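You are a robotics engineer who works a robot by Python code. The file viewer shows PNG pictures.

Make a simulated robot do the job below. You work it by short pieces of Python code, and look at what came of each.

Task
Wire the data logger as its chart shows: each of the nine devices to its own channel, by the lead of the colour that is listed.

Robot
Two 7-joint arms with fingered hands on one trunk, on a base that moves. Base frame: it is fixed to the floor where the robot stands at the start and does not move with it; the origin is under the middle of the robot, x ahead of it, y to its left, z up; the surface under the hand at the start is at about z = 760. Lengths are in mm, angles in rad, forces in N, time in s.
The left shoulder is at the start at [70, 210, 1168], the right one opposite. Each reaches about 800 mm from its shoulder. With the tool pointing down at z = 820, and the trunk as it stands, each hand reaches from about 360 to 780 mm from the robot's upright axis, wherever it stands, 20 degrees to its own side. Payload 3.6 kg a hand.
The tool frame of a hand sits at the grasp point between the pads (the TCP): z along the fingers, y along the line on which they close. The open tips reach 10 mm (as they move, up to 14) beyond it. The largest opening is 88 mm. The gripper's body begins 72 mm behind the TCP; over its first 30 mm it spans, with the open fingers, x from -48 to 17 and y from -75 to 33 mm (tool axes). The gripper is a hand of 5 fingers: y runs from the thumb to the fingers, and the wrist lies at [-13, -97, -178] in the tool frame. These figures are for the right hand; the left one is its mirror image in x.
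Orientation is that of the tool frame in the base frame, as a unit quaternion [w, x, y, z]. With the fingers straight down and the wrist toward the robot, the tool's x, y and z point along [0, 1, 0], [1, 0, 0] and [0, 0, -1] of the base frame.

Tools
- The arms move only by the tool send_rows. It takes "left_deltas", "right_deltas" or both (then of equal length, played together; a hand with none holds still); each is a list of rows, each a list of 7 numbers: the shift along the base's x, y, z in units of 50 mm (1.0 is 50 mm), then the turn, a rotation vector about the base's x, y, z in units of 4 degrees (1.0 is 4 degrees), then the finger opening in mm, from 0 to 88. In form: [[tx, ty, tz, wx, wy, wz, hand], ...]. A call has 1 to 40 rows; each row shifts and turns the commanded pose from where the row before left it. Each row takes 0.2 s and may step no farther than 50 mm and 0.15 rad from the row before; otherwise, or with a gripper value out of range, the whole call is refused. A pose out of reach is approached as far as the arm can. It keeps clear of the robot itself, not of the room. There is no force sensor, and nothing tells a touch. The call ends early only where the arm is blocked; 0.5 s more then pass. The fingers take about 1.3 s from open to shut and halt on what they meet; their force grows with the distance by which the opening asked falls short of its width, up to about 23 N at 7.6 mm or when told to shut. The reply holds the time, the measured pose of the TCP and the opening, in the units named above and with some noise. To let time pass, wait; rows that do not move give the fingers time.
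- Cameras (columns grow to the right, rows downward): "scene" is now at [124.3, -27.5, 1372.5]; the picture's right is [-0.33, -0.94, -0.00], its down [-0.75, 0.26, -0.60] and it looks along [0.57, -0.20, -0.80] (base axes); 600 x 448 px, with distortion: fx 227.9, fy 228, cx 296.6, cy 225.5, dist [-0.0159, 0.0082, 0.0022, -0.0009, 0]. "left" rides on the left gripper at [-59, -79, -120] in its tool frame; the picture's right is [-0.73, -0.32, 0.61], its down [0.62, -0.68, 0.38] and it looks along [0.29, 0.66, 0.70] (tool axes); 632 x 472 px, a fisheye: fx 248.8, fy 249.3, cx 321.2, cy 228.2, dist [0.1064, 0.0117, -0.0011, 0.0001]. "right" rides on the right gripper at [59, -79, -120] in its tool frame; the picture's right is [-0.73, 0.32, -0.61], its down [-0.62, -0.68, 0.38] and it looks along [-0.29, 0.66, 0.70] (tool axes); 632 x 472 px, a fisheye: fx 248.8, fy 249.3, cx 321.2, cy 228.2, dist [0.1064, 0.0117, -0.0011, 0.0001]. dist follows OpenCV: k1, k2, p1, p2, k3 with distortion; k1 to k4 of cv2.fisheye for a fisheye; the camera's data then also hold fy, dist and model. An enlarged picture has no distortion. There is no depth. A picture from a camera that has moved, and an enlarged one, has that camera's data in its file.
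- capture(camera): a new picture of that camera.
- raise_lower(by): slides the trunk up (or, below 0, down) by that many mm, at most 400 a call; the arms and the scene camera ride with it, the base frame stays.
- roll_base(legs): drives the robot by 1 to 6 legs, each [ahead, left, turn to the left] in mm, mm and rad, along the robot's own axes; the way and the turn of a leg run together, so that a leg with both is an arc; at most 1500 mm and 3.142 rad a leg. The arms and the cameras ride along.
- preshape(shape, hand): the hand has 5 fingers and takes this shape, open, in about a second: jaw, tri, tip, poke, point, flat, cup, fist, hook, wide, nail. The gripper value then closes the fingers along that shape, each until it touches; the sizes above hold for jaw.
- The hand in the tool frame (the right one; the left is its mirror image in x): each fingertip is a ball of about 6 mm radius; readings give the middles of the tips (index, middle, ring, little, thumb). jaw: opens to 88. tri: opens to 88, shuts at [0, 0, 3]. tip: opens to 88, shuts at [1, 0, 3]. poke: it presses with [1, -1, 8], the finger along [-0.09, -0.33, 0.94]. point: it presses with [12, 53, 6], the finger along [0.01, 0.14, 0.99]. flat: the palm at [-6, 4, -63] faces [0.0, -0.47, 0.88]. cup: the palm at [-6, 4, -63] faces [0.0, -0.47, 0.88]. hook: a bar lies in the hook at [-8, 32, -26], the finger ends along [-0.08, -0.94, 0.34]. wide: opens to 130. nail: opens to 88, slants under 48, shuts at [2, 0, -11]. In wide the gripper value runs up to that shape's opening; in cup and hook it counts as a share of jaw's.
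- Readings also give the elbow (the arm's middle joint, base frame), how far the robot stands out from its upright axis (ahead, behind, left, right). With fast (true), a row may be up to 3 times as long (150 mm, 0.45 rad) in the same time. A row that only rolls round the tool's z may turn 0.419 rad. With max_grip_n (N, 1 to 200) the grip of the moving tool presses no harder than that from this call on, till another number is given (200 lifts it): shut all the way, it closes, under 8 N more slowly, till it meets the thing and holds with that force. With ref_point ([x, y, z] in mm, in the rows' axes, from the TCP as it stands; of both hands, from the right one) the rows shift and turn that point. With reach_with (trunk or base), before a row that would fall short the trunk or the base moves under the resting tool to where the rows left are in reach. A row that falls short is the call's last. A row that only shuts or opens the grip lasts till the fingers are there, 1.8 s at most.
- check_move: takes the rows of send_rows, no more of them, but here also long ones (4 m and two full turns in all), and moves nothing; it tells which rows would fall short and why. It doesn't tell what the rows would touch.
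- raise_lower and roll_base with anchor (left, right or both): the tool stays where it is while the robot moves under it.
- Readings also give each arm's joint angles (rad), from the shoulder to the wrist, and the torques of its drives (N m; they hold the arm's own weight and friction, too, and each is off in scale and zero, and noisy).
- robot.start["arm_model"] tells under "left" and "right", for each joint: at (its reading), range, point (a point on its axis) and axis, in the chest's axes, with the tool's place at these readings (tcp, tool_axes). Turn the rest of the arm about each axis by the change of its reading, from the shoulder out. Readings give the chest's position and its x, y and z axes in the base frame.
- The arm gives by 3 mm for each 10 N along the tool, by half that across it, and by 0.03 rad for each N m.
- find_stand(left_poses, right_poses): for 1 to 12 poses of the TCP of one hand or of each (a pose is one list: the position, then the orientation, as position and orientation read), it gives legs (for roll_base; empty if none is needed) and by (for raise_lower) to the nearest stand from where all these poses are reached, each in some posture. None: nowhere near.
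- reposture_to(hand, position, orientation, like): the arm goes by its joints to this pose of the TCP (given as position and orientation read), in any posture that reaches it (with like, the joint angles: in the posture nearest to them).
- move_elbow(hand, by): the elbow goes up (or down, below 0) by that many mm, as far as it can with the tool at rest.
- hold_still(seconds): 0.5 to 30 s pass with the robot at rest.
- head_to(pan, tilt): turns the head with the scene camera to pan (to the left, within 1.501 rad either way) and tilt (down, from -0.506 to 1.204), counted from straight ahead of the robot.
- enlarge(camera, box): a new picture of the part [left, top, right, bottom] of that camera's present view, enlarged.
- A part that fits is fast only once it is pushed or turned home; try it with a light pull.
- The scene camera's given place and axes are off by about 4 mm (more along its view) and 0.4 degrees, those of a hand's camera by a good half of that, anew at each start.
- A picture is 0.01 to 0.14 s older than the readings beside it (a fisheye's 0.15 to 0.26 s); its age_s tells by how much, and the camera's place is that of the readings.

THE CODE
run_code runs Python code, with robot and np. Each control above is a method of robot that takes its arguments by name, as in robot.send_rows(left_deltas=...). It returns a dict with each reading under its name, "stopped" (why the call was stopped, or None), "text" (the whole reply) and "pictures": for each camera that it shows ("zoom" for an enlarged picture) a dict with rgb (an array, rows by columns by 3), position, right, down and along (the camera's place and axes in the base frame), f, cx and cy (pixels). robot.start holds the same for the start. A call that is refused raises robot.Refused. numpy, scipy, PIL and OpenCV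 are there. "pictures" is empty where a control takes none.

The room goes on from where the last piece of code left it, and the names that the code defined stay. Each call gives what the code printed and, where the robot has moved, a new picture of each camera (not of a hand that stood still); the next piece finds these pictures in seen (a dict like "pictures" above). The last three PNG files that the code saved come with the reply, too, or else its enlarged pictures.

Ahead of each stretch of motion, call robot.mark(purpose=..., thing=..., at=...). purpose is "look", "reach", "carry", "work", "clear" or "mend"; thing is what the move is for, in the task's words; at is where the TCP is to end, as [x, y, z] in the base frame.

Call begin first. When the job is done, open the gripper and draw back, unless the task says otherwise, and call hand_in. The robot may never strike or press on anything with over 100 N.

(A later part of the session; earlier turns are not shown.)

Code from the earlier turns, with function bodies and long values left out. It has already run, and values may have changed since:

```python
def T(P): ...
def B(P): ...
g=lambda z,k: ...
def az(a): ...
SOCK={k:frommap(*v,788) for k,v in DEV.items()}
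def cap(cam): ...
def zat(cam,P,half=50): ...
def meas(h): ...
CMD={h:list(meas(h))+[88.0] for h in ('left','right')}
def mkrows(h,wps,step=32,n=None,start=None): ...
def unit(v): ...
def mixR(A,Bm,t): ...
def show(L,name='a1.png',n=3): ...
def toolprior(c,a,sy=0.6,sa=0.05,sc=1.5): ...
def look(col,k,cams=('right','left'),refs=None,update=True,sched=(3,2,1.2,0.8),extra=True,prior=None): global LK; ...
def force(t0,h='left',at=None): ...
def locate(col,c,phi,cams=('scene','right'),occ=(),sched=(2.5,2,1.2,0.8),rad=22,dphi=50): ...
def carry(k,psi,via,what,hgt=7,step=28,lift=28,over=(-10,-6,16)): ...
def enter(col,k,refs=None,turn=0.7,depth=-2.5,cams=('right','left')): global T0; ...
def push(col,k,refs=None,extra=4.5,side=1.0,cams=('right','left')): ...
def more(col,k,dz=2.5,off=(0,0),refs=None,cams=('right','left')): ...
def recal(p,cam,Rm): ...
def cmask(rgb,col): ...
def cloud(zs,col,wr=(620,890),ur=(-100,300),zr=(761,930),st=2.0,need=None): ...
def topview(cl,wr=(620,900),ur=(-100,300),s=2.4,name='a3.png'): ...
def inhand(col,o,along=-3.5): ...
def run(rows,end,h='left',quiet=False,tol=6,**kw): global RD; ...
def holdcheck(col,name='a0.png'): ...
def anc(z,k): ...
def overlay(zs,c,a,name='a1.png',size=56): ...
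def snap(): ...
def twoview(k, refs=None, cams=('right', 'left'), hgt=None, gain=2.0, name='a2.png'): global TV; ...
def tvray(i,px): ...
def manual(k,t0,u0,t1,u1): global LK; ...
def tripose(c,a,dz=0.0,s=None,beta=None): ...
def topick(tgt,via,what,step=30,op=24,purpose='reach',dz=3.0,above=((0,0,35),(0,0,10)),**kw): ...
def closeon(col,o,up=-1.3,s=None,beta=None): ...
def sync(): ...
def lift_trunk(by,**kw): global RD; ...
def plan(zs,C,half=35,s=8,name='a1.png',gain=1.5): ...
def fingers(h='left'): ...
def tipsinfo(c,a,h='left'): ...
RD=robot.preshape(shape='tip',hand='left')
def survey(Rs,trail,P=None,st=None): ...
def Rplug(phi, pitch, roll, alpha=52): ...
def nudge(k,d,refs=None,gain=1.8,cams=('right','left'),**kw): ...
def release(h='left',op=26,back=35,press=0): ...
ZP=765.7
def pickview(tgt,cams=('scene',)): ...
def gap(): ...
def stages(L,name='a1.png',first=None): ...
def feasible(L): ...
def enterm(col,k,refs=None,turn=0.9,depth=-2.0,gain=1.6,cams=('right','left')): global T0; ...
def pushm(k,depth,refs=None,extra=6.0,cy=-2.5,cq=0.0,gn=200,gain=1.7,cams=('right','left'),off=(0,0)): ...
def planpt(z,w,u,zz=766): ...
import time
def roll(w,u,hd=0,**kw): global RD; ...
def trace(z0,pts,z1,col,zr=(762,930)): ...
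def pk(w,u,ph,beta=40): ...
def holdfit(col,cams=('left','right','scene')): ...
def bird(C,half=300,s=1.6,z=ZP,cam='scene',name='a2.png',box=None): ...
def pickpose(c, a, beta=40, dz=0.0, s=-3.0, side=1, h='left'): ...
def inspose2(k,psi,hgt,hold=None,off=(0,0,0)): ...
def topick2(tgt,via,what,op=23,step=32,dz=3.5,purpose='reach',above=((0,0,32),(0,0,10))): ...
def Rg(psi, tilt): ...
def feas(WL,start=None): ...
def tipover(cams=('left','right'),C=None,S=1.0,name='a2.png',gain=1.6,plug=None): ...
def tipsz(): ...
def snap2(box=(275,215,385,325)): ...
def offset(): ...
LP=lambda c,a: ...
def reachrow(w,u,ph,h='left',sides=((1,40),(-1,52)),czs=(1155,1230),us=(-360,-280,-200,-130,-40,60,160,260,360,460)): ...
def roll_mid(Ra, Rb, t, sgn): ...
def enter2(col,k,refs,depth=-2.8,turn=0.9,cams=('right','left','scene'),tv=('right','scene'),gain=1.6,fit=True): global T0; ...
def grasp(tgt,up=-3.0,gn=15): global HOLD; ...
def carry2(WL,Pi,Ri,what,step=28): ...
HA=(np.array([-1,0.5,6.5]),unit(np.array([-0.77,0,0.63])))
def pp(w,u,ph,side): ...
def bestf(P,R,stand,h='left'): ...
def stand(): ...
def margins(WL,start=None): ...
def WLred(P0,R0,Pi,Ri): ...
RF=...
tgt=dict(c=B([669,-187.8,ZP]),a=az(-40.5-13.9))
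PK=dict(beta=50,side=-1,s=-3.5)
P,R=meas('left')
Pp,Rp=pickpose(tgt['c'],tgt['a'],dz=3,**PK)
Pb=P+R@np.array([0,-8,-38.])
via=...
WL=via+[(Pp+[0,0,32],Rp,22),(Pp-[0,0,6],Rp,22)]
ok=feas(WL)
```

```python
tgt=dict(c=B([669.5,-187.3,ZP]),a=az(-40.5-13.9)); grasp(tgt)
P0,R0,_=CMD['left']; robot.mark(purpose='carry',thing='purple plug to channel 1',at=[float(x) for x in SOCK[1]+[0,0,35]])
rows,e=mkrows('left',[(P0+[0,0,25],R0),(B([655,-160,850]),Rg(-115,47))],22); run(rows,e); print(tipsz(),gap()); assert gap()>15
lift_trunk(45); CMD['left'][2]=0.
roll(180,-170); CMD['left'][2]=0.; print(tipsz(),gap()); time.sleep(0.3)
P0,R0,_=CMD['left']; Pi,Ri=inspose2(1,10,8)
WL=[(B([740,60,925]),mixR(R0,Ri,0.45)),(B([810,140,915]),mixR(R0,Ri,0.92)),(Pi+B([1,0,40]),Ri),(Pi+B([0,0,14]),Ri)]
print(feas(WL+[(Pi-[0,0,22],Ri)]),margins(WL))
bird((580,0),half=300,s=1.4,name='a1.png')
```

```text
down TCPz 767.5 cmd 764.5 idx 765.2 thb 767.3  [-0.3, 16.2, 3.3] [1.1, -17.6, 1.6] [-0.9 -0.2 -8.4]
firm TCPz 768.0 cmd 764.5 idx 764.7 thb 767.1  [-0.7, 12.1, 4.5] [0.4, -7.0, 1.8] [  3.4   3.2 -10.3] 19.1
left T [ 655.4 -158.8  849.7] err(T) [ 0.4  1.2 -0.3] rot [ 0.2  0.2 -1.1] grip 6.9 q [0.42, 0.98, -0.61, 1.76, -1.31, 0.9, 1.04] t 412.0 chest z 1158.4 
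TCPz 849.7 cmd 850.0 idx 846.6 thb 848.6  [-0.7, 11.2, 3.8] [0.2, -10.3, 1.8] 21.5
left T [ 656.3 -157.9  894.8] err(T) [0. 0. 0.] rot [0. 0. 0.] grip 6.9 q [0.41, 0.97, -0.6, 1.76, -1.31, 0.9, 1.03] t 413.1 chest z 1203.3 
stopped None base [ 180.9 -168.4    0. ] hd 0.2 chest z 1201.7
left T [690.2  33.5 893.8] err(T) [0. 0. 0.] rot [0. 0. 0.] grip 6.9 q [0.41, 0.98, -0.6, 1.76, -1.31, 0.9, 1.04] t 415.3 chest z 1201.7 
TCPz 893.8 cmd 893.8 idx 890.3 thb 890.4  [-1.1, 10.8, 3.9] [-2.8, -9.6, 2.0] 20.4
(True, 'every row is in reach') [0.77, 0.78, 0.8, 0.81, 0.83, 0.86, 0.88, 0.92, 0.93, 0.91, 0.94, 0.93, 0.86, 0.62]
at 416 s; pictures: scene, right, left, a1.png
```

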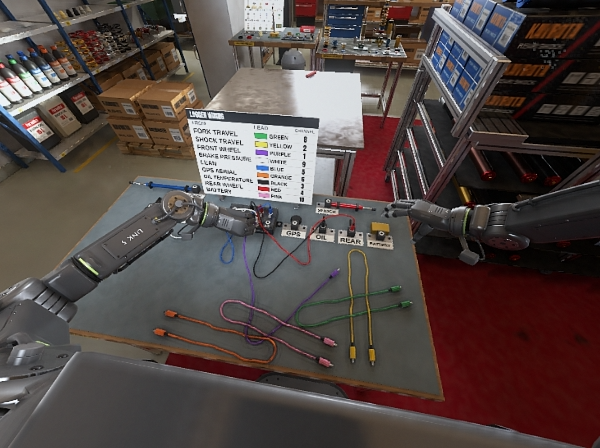

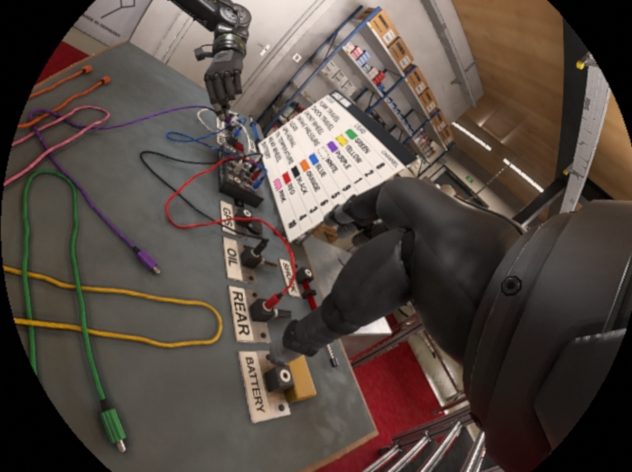

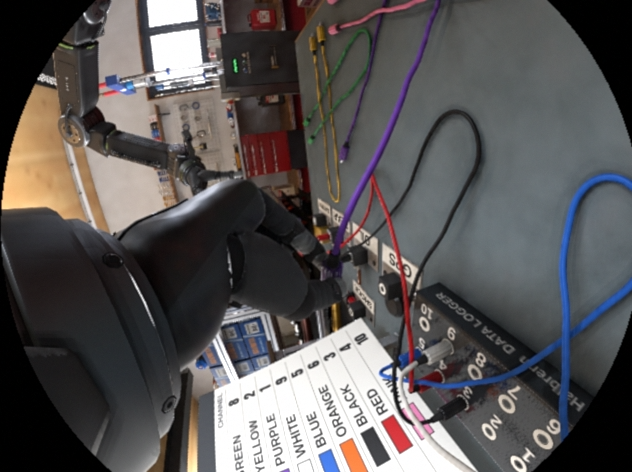

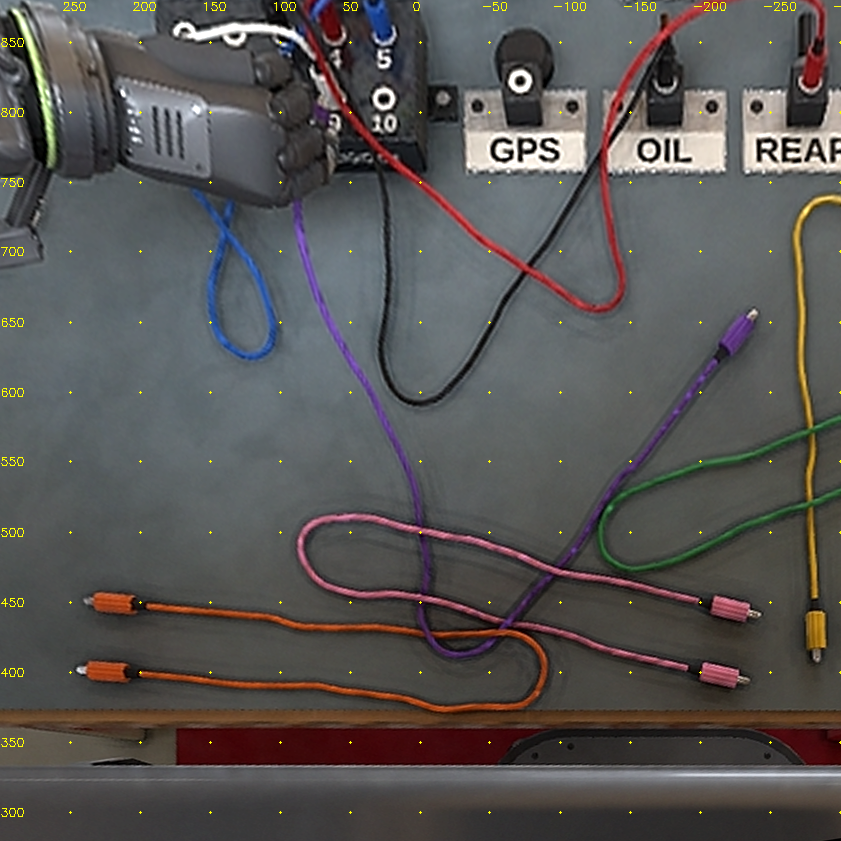

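```python
carry2(WL,Pi,Ri,'purple plug to channel 1',step=24)
RF=[6,2,7,10,'GPS']; o=look('purple',1,cams=('right','left','scene'),refs=RF,prior=LP); offset()
twoview(1,refs=RF,cams=('right','scene'),gain=1.6)
```

```text
left T [830.9 156.5 830.5] err(T) [-0.4  0.8 -0.4] rot [ 1.8 -0.1  1.8] grip 6.8 q [1.12, 0.84, -1.63, 0.91, -0.5, 0.41, 2.77] t 423.6 chest z 1204.0 
TCPz 830.5 cmd 830.9 idx 827.5 thb 830.8  [-0.3, 10.9, 4.1] [-2.8, -9.6, 2.0] 20.5
right ring (6, array([0.3, 0.2, 0.8]), np.float64(7.74)); left ring (6, array([-1. ,  0.7, -0.3]), np.float64(7.67)); scene ring (1, array([ 0. , -0.3, -0.1]), np.float64(7.64)); 
hold c [5.3 1.  6.8] a [90.  -6.8 43.1] alpha -64.4
tip-sock [-3.1 12.2  7.5] tilt% [-14.   39.5] n 18 1.0
offset out 0.3  along -7.8  y 1.6 gap 20.5
right (6, array([0.3, 0.3, 0.8])) scene (1, array([-0. , -0.3, -0.2]))
at 425 s; pictures: scene, left, a1.png, a2.png
```

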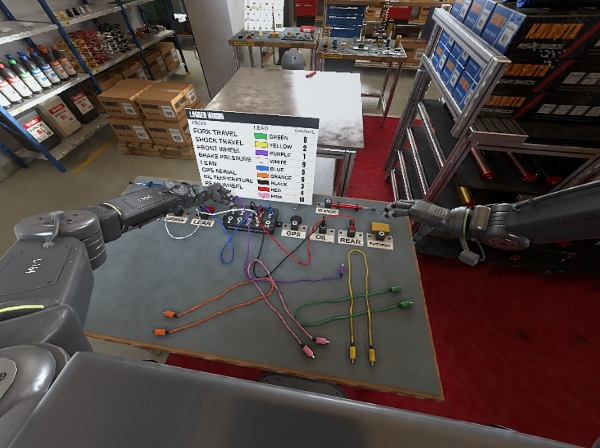

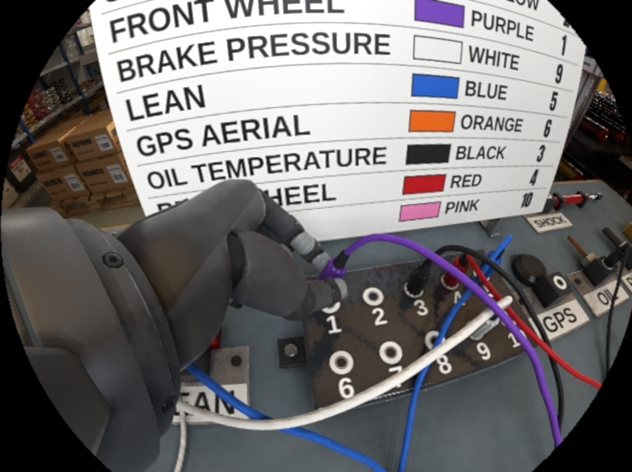

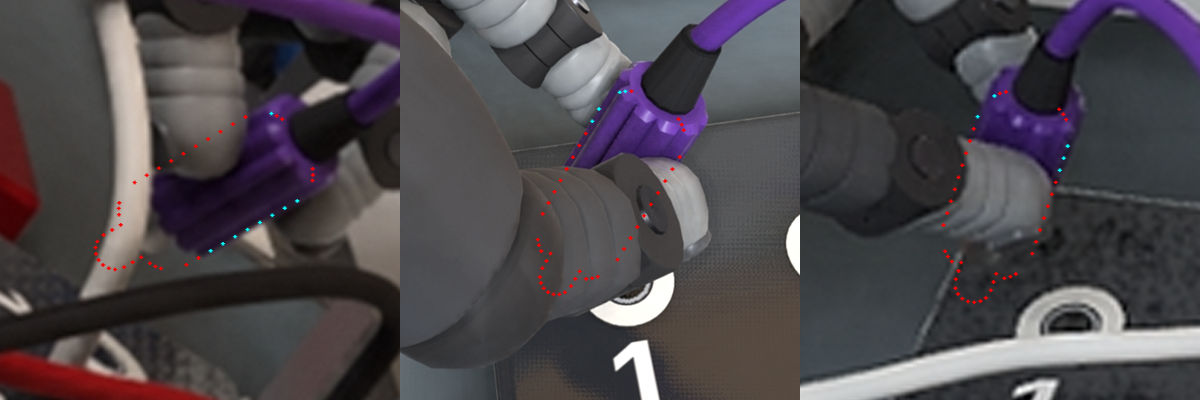

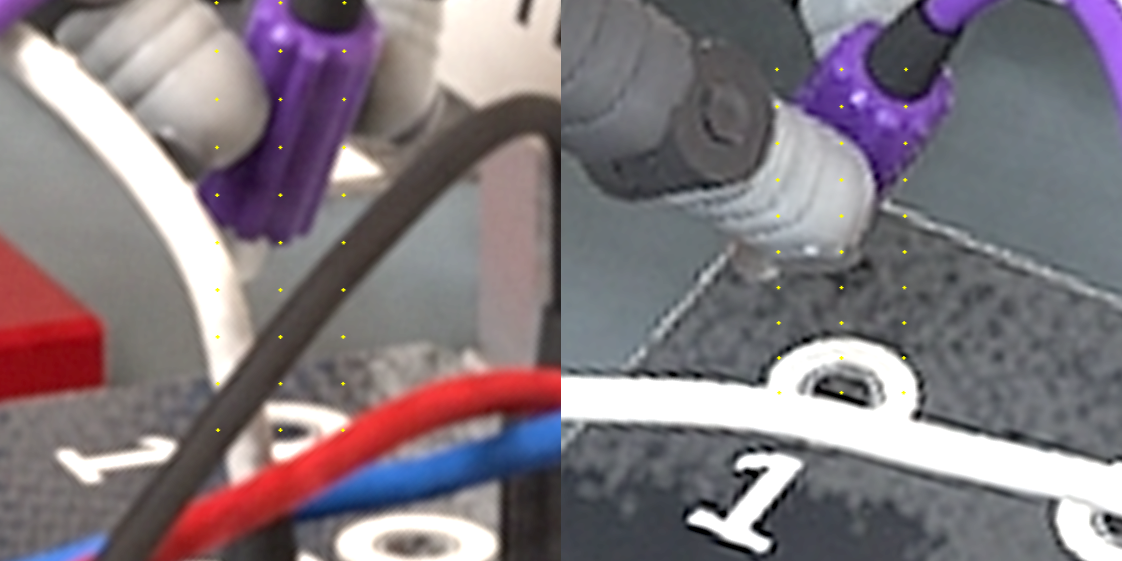

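```python
HOLD=(np.array([1.5,1,4.5]),unit(np.array([0.9,-0.05,0.43])))
o=look('purple',1,cams=('right','left','scene'),refs=RF,prior=lambda c,a:toolprior(c,a,sa=0.2,sc=3.0),sched=(3.5,2.5,1.5,0.8)); offset()
bird((600,30),half=300,s=1.5,name='a2.png')
```

```text
right ring (6, array([0.2, 0.3, 0.8]), np.float64(7.74)); left ring (6, array([-1. ,  0.7, -0.3]), np.float64(7.67)); scene ring (1, array([-0.1, -0.2, -0.2]), np.float64(7.64)); 
hold c [0.3 1.8 4.1] a [92.9  0.3 36.9] alpha -68.3
tip-sock [-0.5 11.9 13.5] tilt% [-8.1 46.9] n 51 1.0
offset out 0.2  along -2.1  y 1.5 gap 20.5
at 425 s; pictures: a1.png, a2.png
```

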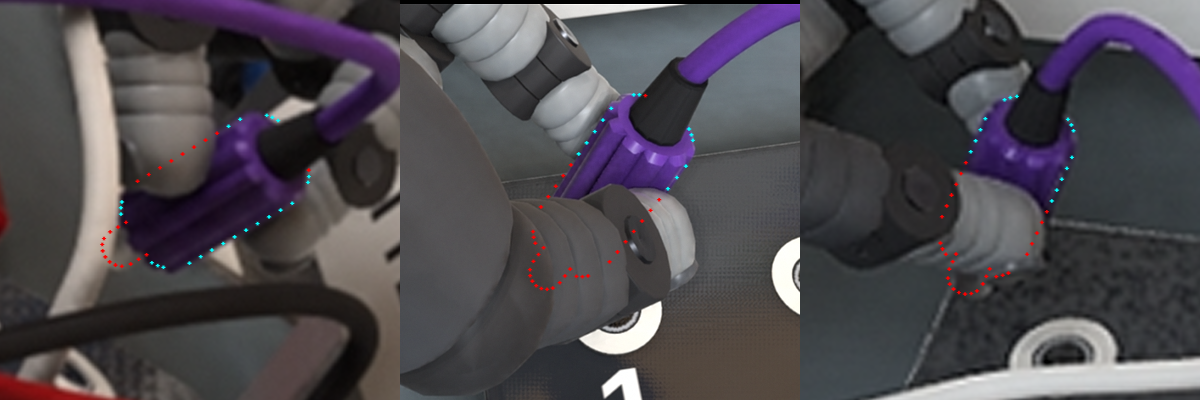

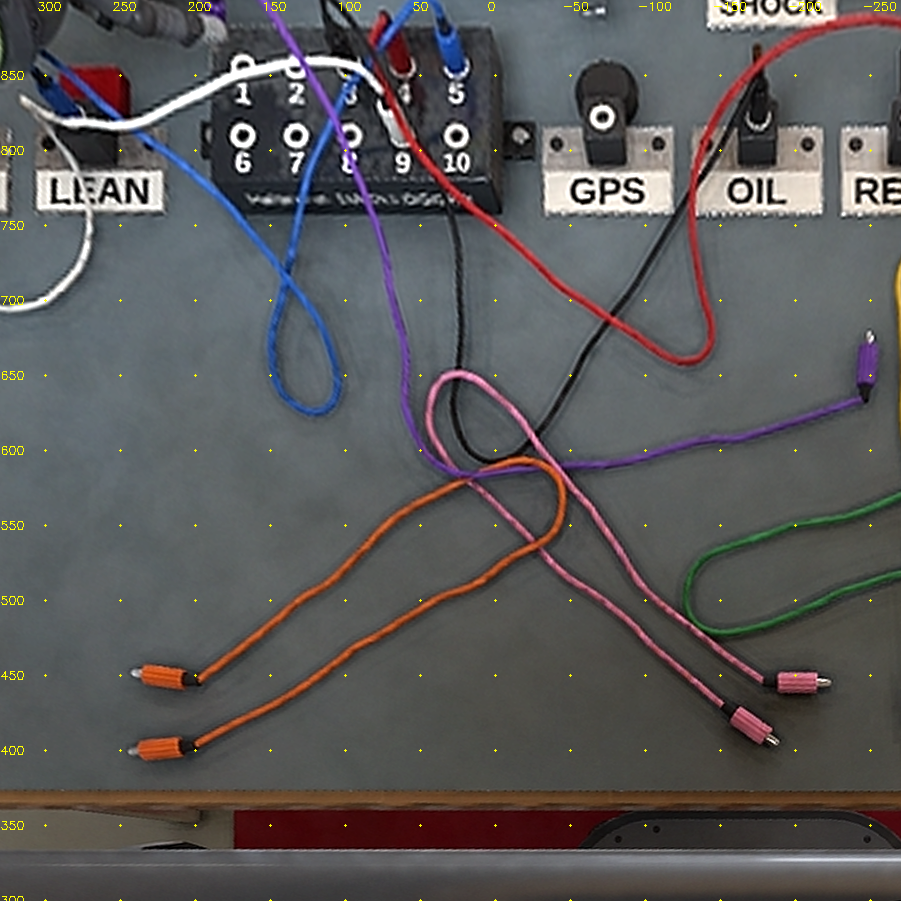

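```python
Rn=Rg(30,-48); tip_t=HOLD[0]+23*HOLD[1]; P,R=meas('left'); Pn=SOCK[1]+[0,0,5]-Rn@tip_t+(CMD['left'][0]-P)
WL=[(Pn+[0,0,3],Rn),(Pn,Rn)]; ok=feas(WL+[(Pn+B([-4,7,-22]),Rn)]); print(ok,T(Pn))
if ok[0]:
    rows,e=mkrows('left',WL,12); run(rows,e); print(tipsz(),gap()); time.sleep(0.5)
    LQ=lambda c,a:toolprior(c,a,sa=0.2,sc=2.0)
    o=look('purple',1,cams=('right','left','scene'),refs=RF,prior=LQ); offset()
    twoview(1,refs=RF,cams=('right','scene'),gain=1.6)
```

```text
(True, 'every row is in reach') [833.2 147.1 823.4]
left T [831.7 146.5 824.5] err(T) [-1.5 -0.7  1.1] rot [1.4 3.3 5.1] grip 6.9 q [1.05, 0.9, -1.65, 1.16, -0.35, -0.04, 2.91] t 428.2 chest z 1203.9 
TCPz 824.5 cmd 823.4 idx 822.7 thb 821.6  [-1.2, 10.4, 3.9] [1.3, -10.5, 2.9] 20.9
right ring (6, array([0.4, 0.2, 0.7]), np.float64(7.69)); left ring (6, array([ 0.4, -0.2,  0.1]), np.float64(7.6)); scene ring (6, array([ 0. , -0.3, -0.1]), np.float64(7.7)); 
hold c [1.7 2.7 6.1] a [93.1  6.3 35.9] alpha -68.9
tip-sock [ 0.9 -0.6  4.2] tilt% [-12.9  34. ] n 52 1.0
offset out 1.7  along -2.7  y 2.6 gap 20.9
right (6, array([0.3, 0.2, 0.8])) scene (6, array([ 0.1, -0.3, -0.1]))
at 430 s; pictures: scene, left, a1.png, a2.png
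```

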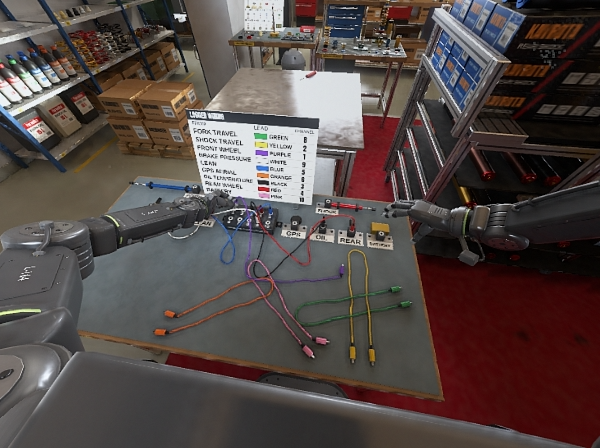

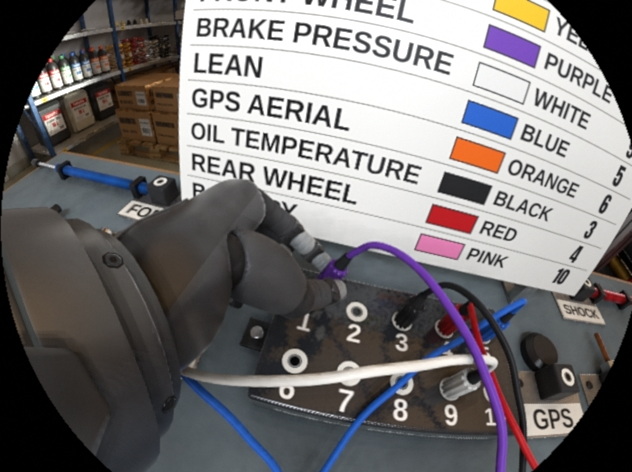

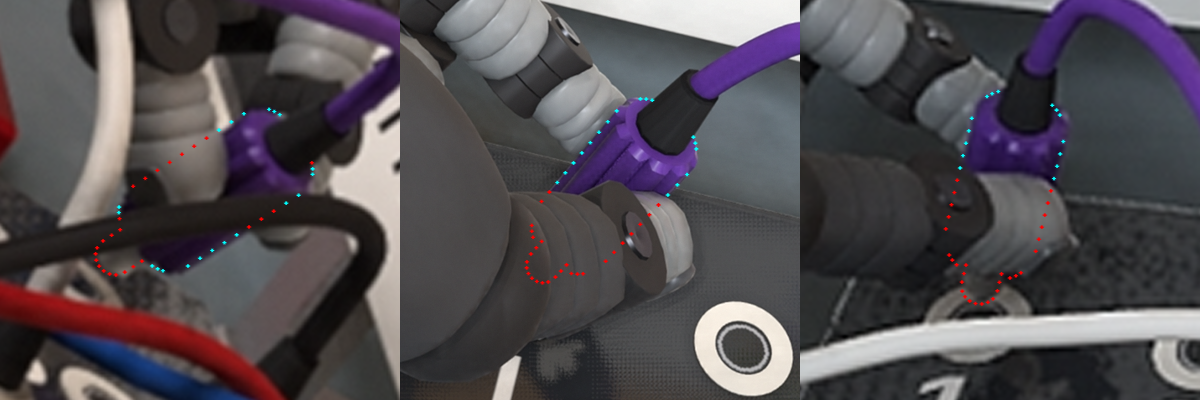

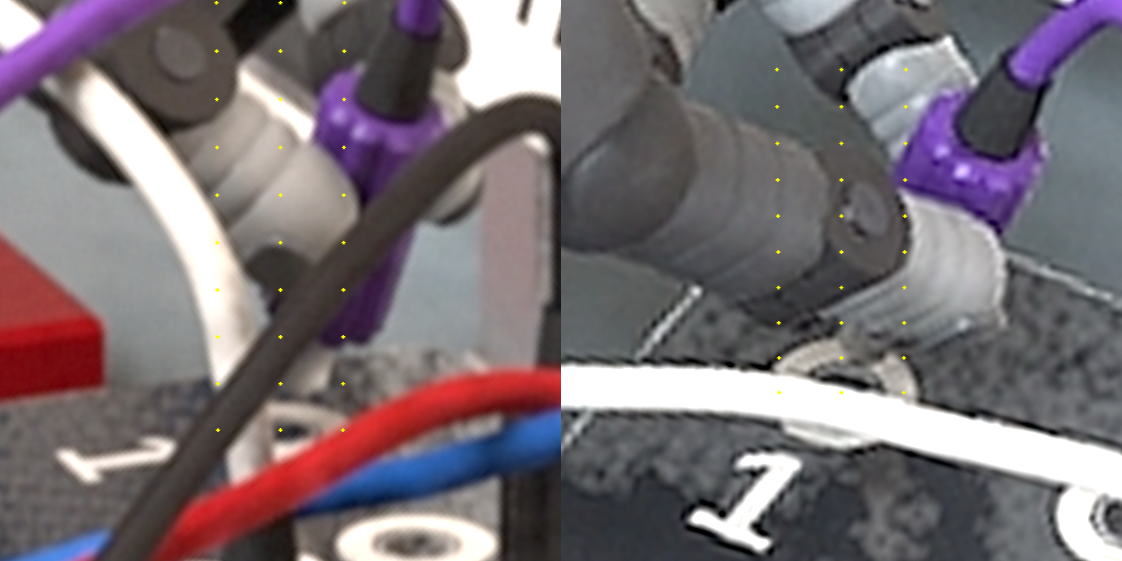

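```python
T0=RD['left_joint torques']; robot.mark(purpose='work',thing='purple plug into channel 1',at=[float(x) for x in SOCK[1]+[0,0,16]])
P0=CMD['left'][0]; rows,e=mkrows('left',[(P0+B([-1.8,1.4,-2.0]),None)],2); r2,e=mkrows('left',[(P0+B([-1.8,1.4,-7.6]),None)],2.5,start=e); run(rows+r2,e); print(force(T0)[0],tipsz()); time.sleep(0.4)
o=look('purple',1,cams=('right','left','scene'),refs=RF,prior=LQ); offset()
twoview(1,refs=RF,cams=('right','scene'),gain=1.4)
```

```text
left T [831.8 147.5 818. ] err(T) [ 0.4 -1.   2.2] rot [0.3 1.8 5.6] grip 5.0 q [1.01, 0.9, -1.61, 1.14, -0.36, -0.04, 2.89] t 431.5 chest z 1204.0 
[ 1.4 -0.3 -3.4] TCPz 818.0 cmd 815.8 idx 816.3 thb 817.0  [-1.2, 10.4, 3.9] [-1.2, -9.5, 2.8]
right ring (6, array([0.3, 0.2, 0.7]), np.float64(7.74)); left ring (6, array([1.3, 0.9, 0.4]), np.float64(7.63)); scene ring (6, array([-0. , -0.3, -0.2]), np.float64(7.7)); 
hold c [1.8 1.8 5.1] a [94.4  4.5 32.6] alpha -71.0
tip-sock [-0.8  1.2 -1.4] tilt% [-16.   35.9] n 40 1.0
offset out 0.6  along -3.4  y 1.4 gap 19.9
right (6, array([0.2, 0.2, 0.8])) scene (6, array([ 0.1, -0.4, -0.1]))
at 432 s; pictures: scene, left, a1.png, a2.png
```

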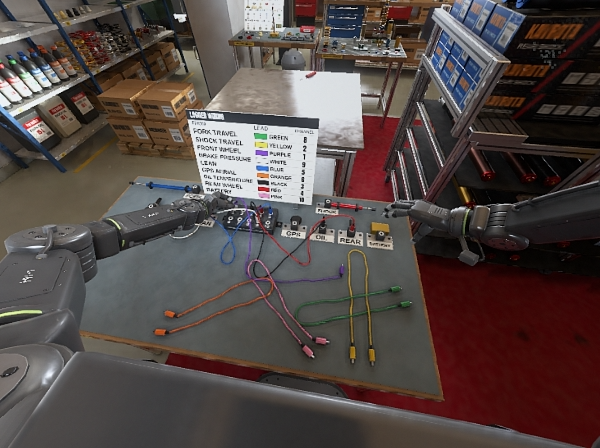

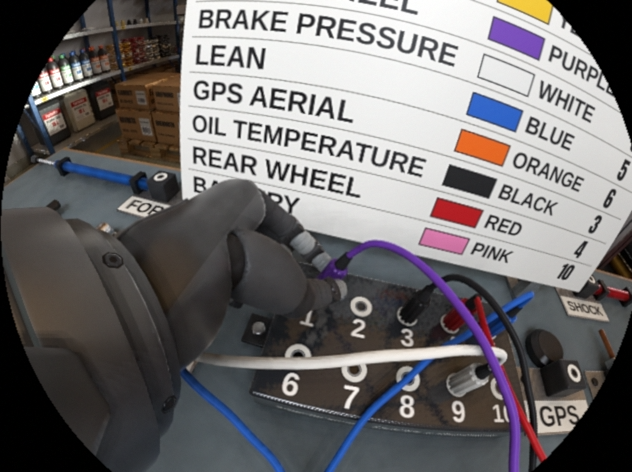

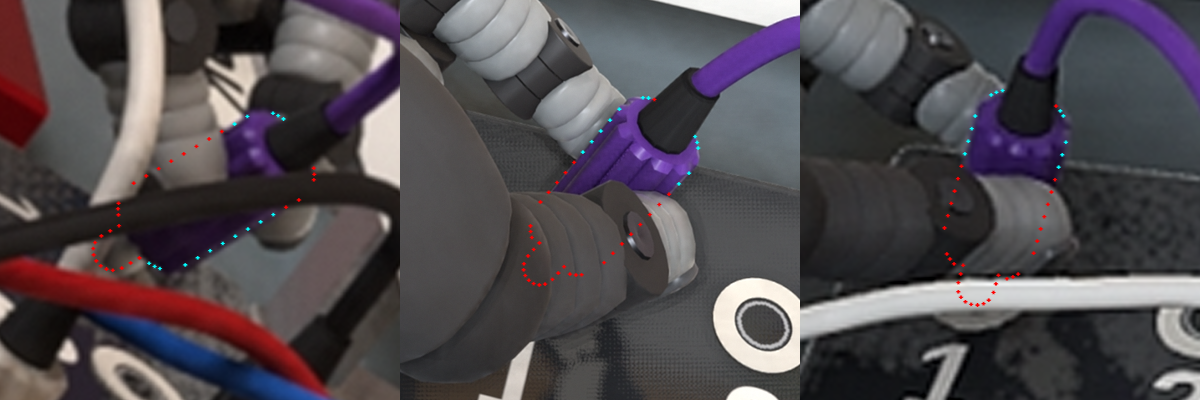

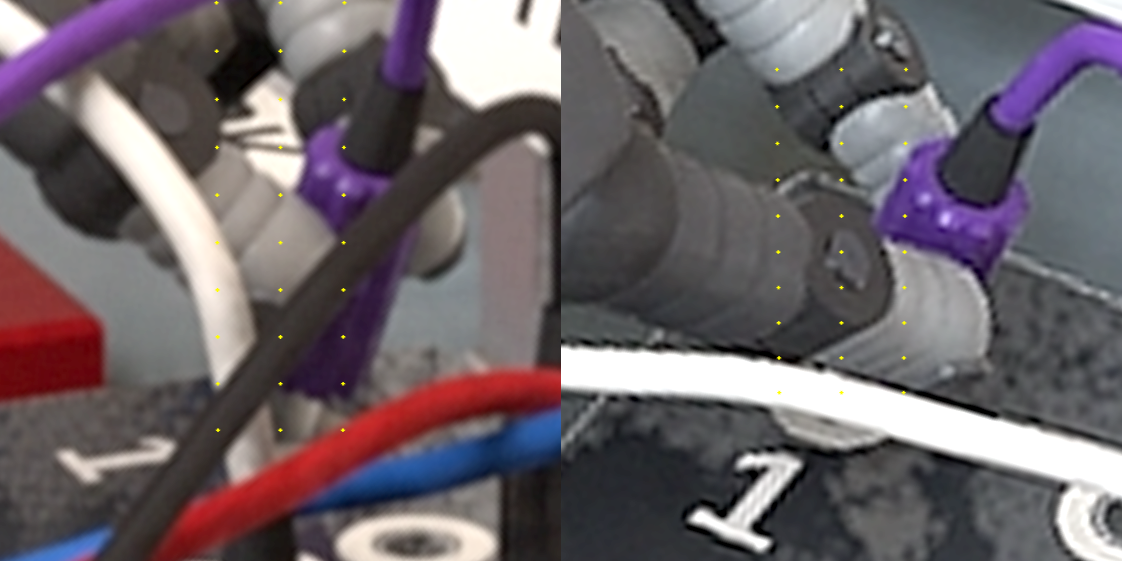

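```python
P0=CMD['left'][0]; rows,e=mkrows('left',[(P0+B([-2.0,4.5,0.3]),None),(P0+B([-4.0,8.8,-0.5]),None)],2.2); run(rows,e); print(force(T0)[0],tipsz()); time.sleep(0.4)
HOLD=(np.array([1.8,1.5,5.6]),unit(np.array([0.77,0.04,0.64])))
o=look('purple',1,cams=('right','left','scene'),refs=RF,prior=LQ,sched=(3.5,2.5,1.5,0.8)); offset()
twoview(1,refs=RF,cams=('right','scene'),gain=1.4)
```

```text
left T [826.3 155.2 817.2] err(T) [-1.1 -2.1  1.9] rot [-0.8  0.4  6. ] grip 5.5 q [0.99, 0.91, -1.57, 1.14, -0.37, -0.02, 2.88] t 433.1 chest z 1203.9 
[-1.3  2.9 -1.4] TCPz 817.2 cmd 815.3 idx 816.3 thb 816.1  [-2.4, 10.9, 4.0] [-0.7, -7.6, 2.5]
right ring (6, array([ 0.3, -0.9, -1.9]), np.float64(7.9)); left ring (6, array([ 1. , -1. ,  0.4]), np.float64(7.7)); scene ring (6, array([ 0.1, -0.3, -0. ]), np.float64(7.68)); 
hold c [-1.6  2.8  7. ] a [78.6 -1.8 61.8] alpha -51.8
tip-sock [-1.  -0.9 -2.8] tilt% [-5.   4.7] n 50 1.0
offset out 2.8  along -2.3  y 1.5 gap 18.5
right (6, array([ 0.4, -0.9, -1.9])) scene (6, array([ 0.1, -0.3, -0.1]))
at 433 s; pictures: scene, left, a1.png, a2.png
```

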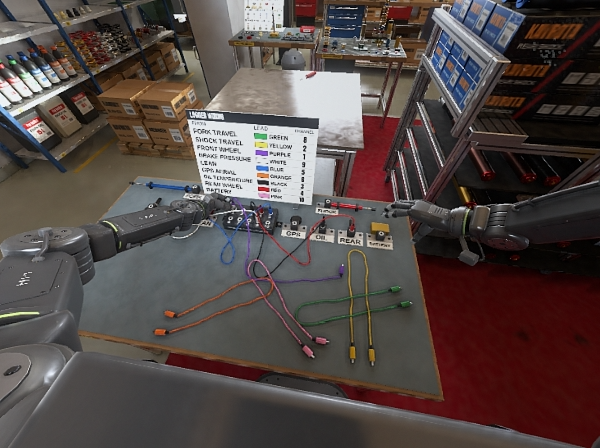

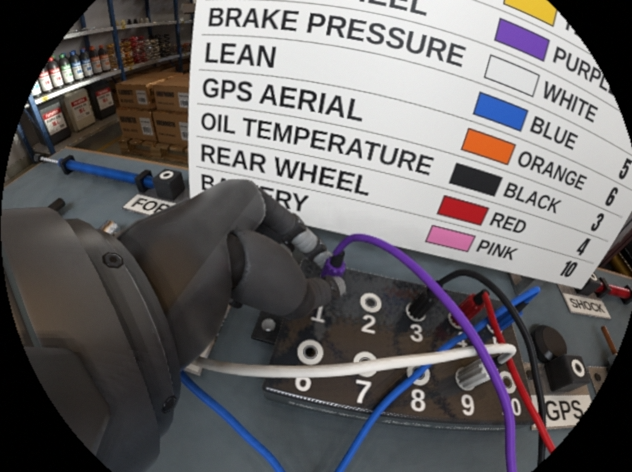

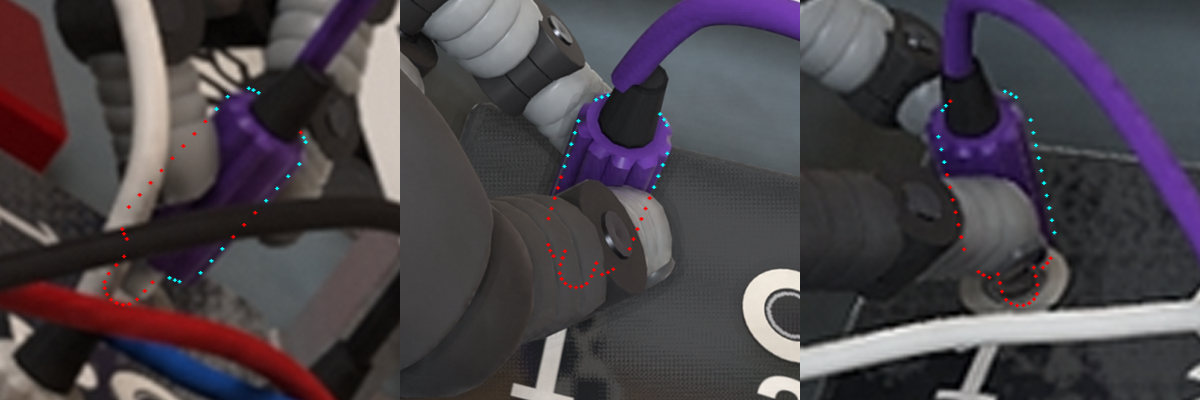

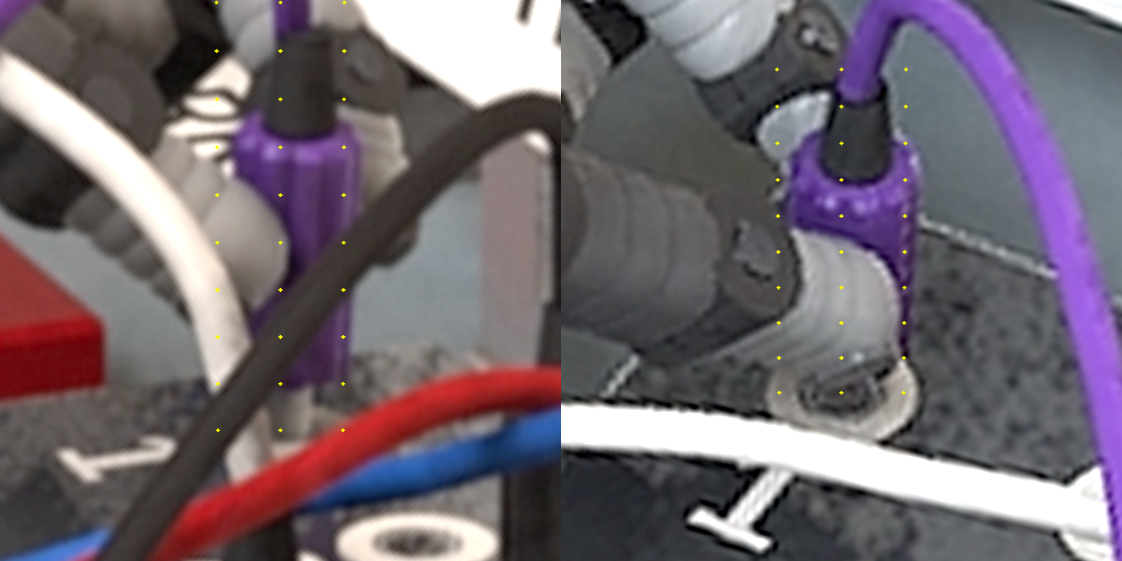

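```python
P0=CMD['left'][0]; rows,e=mkrows('left',[(P0+B([-1.5,0.8,-1.0]),None),(P0+B([-2.3,0.7,-6]),None),(P0+B([-2.5,0.6,-11.5]),None)],2.5); run(rows,e,tol=12); print(force(T0)[0],tipsz()); time.sleep(0.4)
twoview(1,refs=RF,cams=('right','scene'),gain=1.4)
```

```text
left T [826.3 156.5 808.4] err(T) [ 1.4 -1.5  4.6] rot [-4.1 -2.7  7.4] grip 5.8 q [0.93, 0.89, -1.49, 1.11, -0.39, 0.0, 2.85] t 435.3 chest z 1204.6 
[-3.8  2.2 -9. ] TCPz 808.4 cmd 803.8 idx 807.5 thb 808.9  [-2.4, 10.9, 4.0] [-2.8, -8.5, 2.3]
right (6, array([ 0.5, -0.8, -1.6])) scene (6, array([ 0.1, -0.3, -0.1]))
at 435 s; pictures: scene, left, a2.png
```

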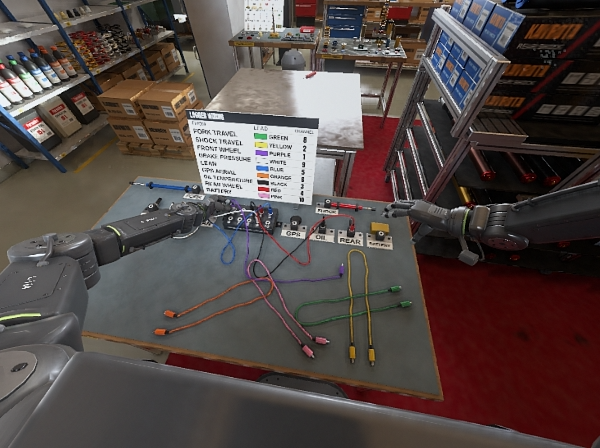

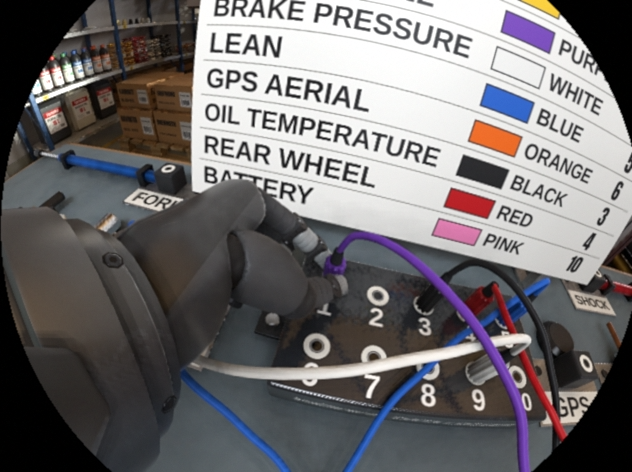

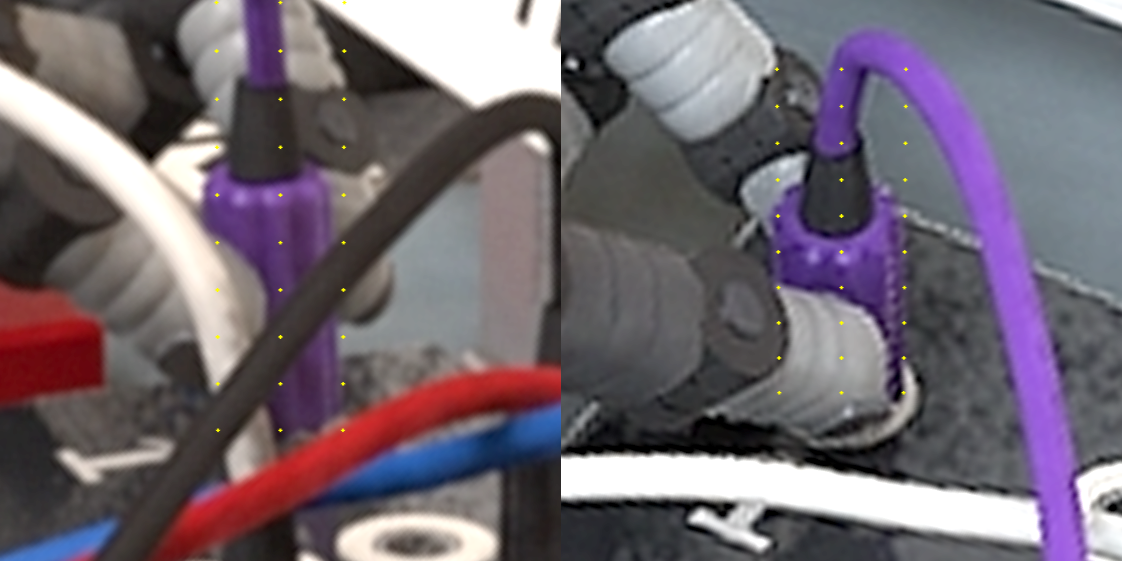

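```python
nudge(1,[1.0,0.3,-4.5],refs=RF,gain=1.4,cams=('right','scene'),max_grip_n=15)
cap('scene'); zs=[zat('scene',B([590,-5,ZP]),50)]; plan(zs,B([590,-5,762]),half=75,s=5,gain=1.9,name='a1.png')
```

```text
left T [826.7 156.1 808. ] err(T) [ 0.8 -2.2  8.7] rot [-6.8 -6.3  7.3] grip 5.9 q [0.91, 0.88, -1.46, 1.08, -0.39, 0.02, 2.84] t 436.1 chest z 1203.1 
F [ -3.1   2.6 -15.3] [-2.4, 10.9, 4.0] [-2.8, -8.5, 2.3]
right (6, array([-1.5, -0.1, -1.6])) scene (6, array([ 0. , -0.3, -0.1]))
at 436 s; pictures: scene, a2.png, a1.png
```

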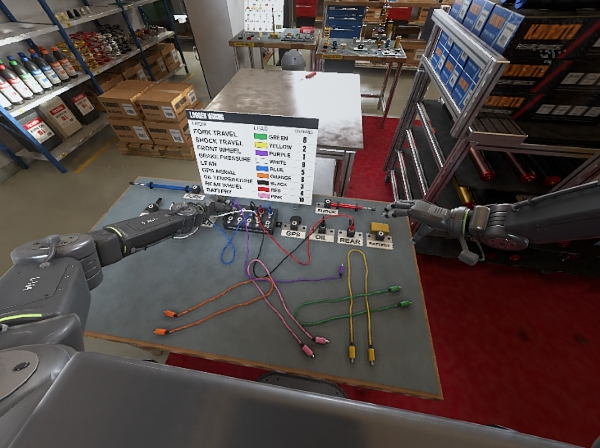

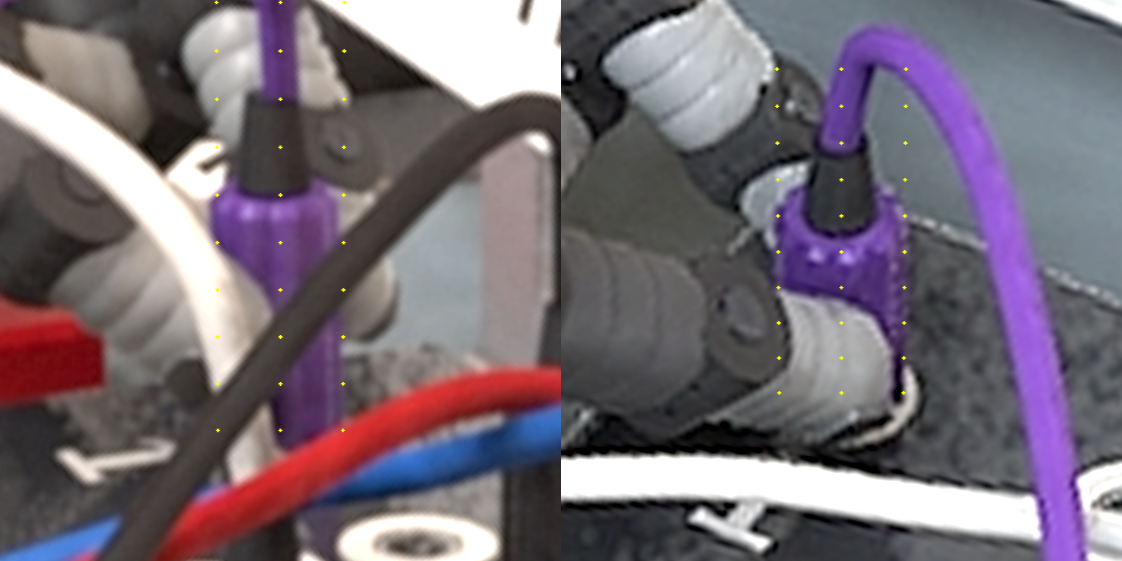

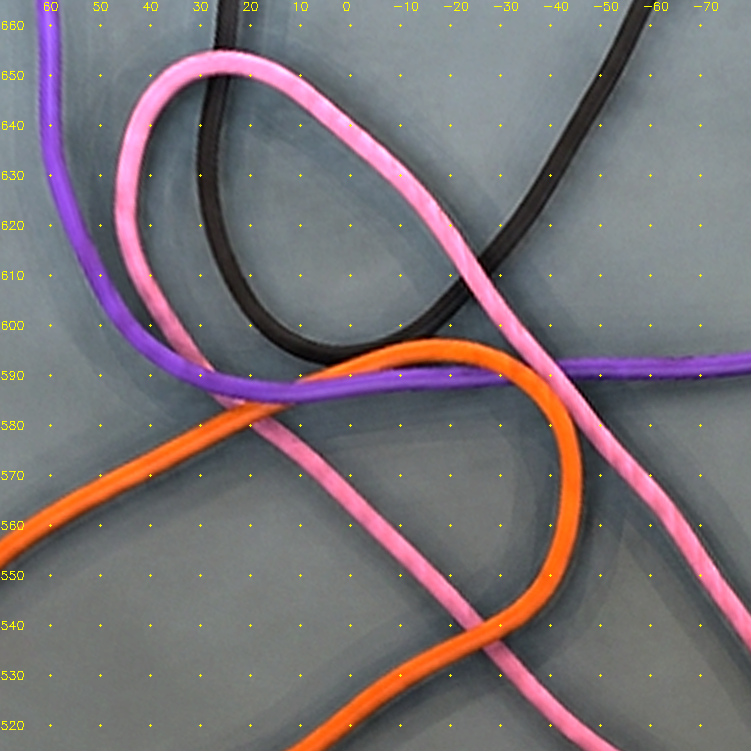

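```python
tgt=locate('pink',B([445,-201,0]),-90-13.9,cams=('scene','right'),dphi=25,rad=12)
PK=dict(beta=40,side=1,s=-3.5)
P,R=meas('left'); Pp,Rp=pickpose(tgt['c'],tgt['a'],dz=3,**PK); Pb=P+R@np.array([0,-4,-42.])
via=[(Pb,R,22),(B([770,175,905]),mixR(R,Rp,0.15),22),(B([640,20,915]),mixR(R,Rp,0.55),22),(B([480,-170,850]),Rp,22)]
WL=via+[(Pp+[0,0,32],Rp,22),(Pp-[0,0,6],Rp,22)]; ok=feas(WL); print(ok,margins(WL))
Pi,Ri=inspose2(10,-80,8,HA)
def WLpink(P0,R0,Pi,Ri): return [(P0+[0,0,26],R0),(B([530,-190,860]),mixR(R0,Ri,0.08)),(B([660,-125,905]),mixR(R0,Ri,0.35)),(B([750,-30,905]),mixR(R0,Ri,0.8)),(Pi+B([0,-4,45]),Ri),(Pi+B([0,0,14]),Ri)]
W=WL+WLpink(Pp,Rp,Pi,Ri)+[(Pi-[0,0,22],Ri)]; print(feas(W))
```

```text
pink [ 444.9 -201.6  765.8] phi(table) -86.5 29 1.0
(True, 'every row is in reach') [0.75, 0.96, 1.01, 0.86, 0.68, 0.48, 0.32, 0.2, 0.12, 0.08, 0.08, 0.12, -0.38, 0.09]
(True, 'every row is in reach')
at 436 s; pictures: scene, a1.png
```

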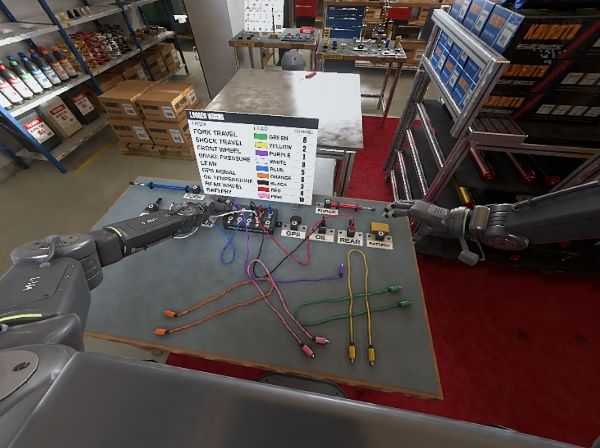

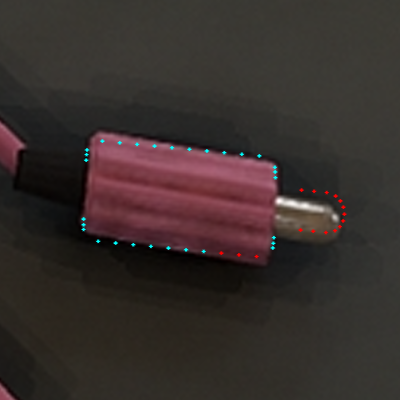

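```python
tgt=dict(c=B([444.8,-201.6,ZP]),a=az(-91-13.9))
release(op=21); topick2(tgt,via,'pink lead, first plug',op=21,step=38)
time.sleep(0.3); pickview(tgt,cams=('scene',))
cap('right'); cap('scene'); show([g(zat('right',SOCK[1]+[0,0,15],20),1.4),g(zat('scene',B([790,90,800]),50),1.4)],'a2.png')
```

```text
left T [ 443.1 -198.2  773.6] err(T) [-1.3 -1.9  2.3] rot [ 0.8 -1.3  3.9] grip 21.8 q [0.7, 0.62, -2.0, 2.15, -0.53, -1.09, 2.44] t 442.8 chest z 1203.7 
index along -0.8 across 14.6 up 4.6; thumb along -2.1 across -19.4 up 6.4
at 443 s; pictures: scene, left, a1.png, a2.png
```

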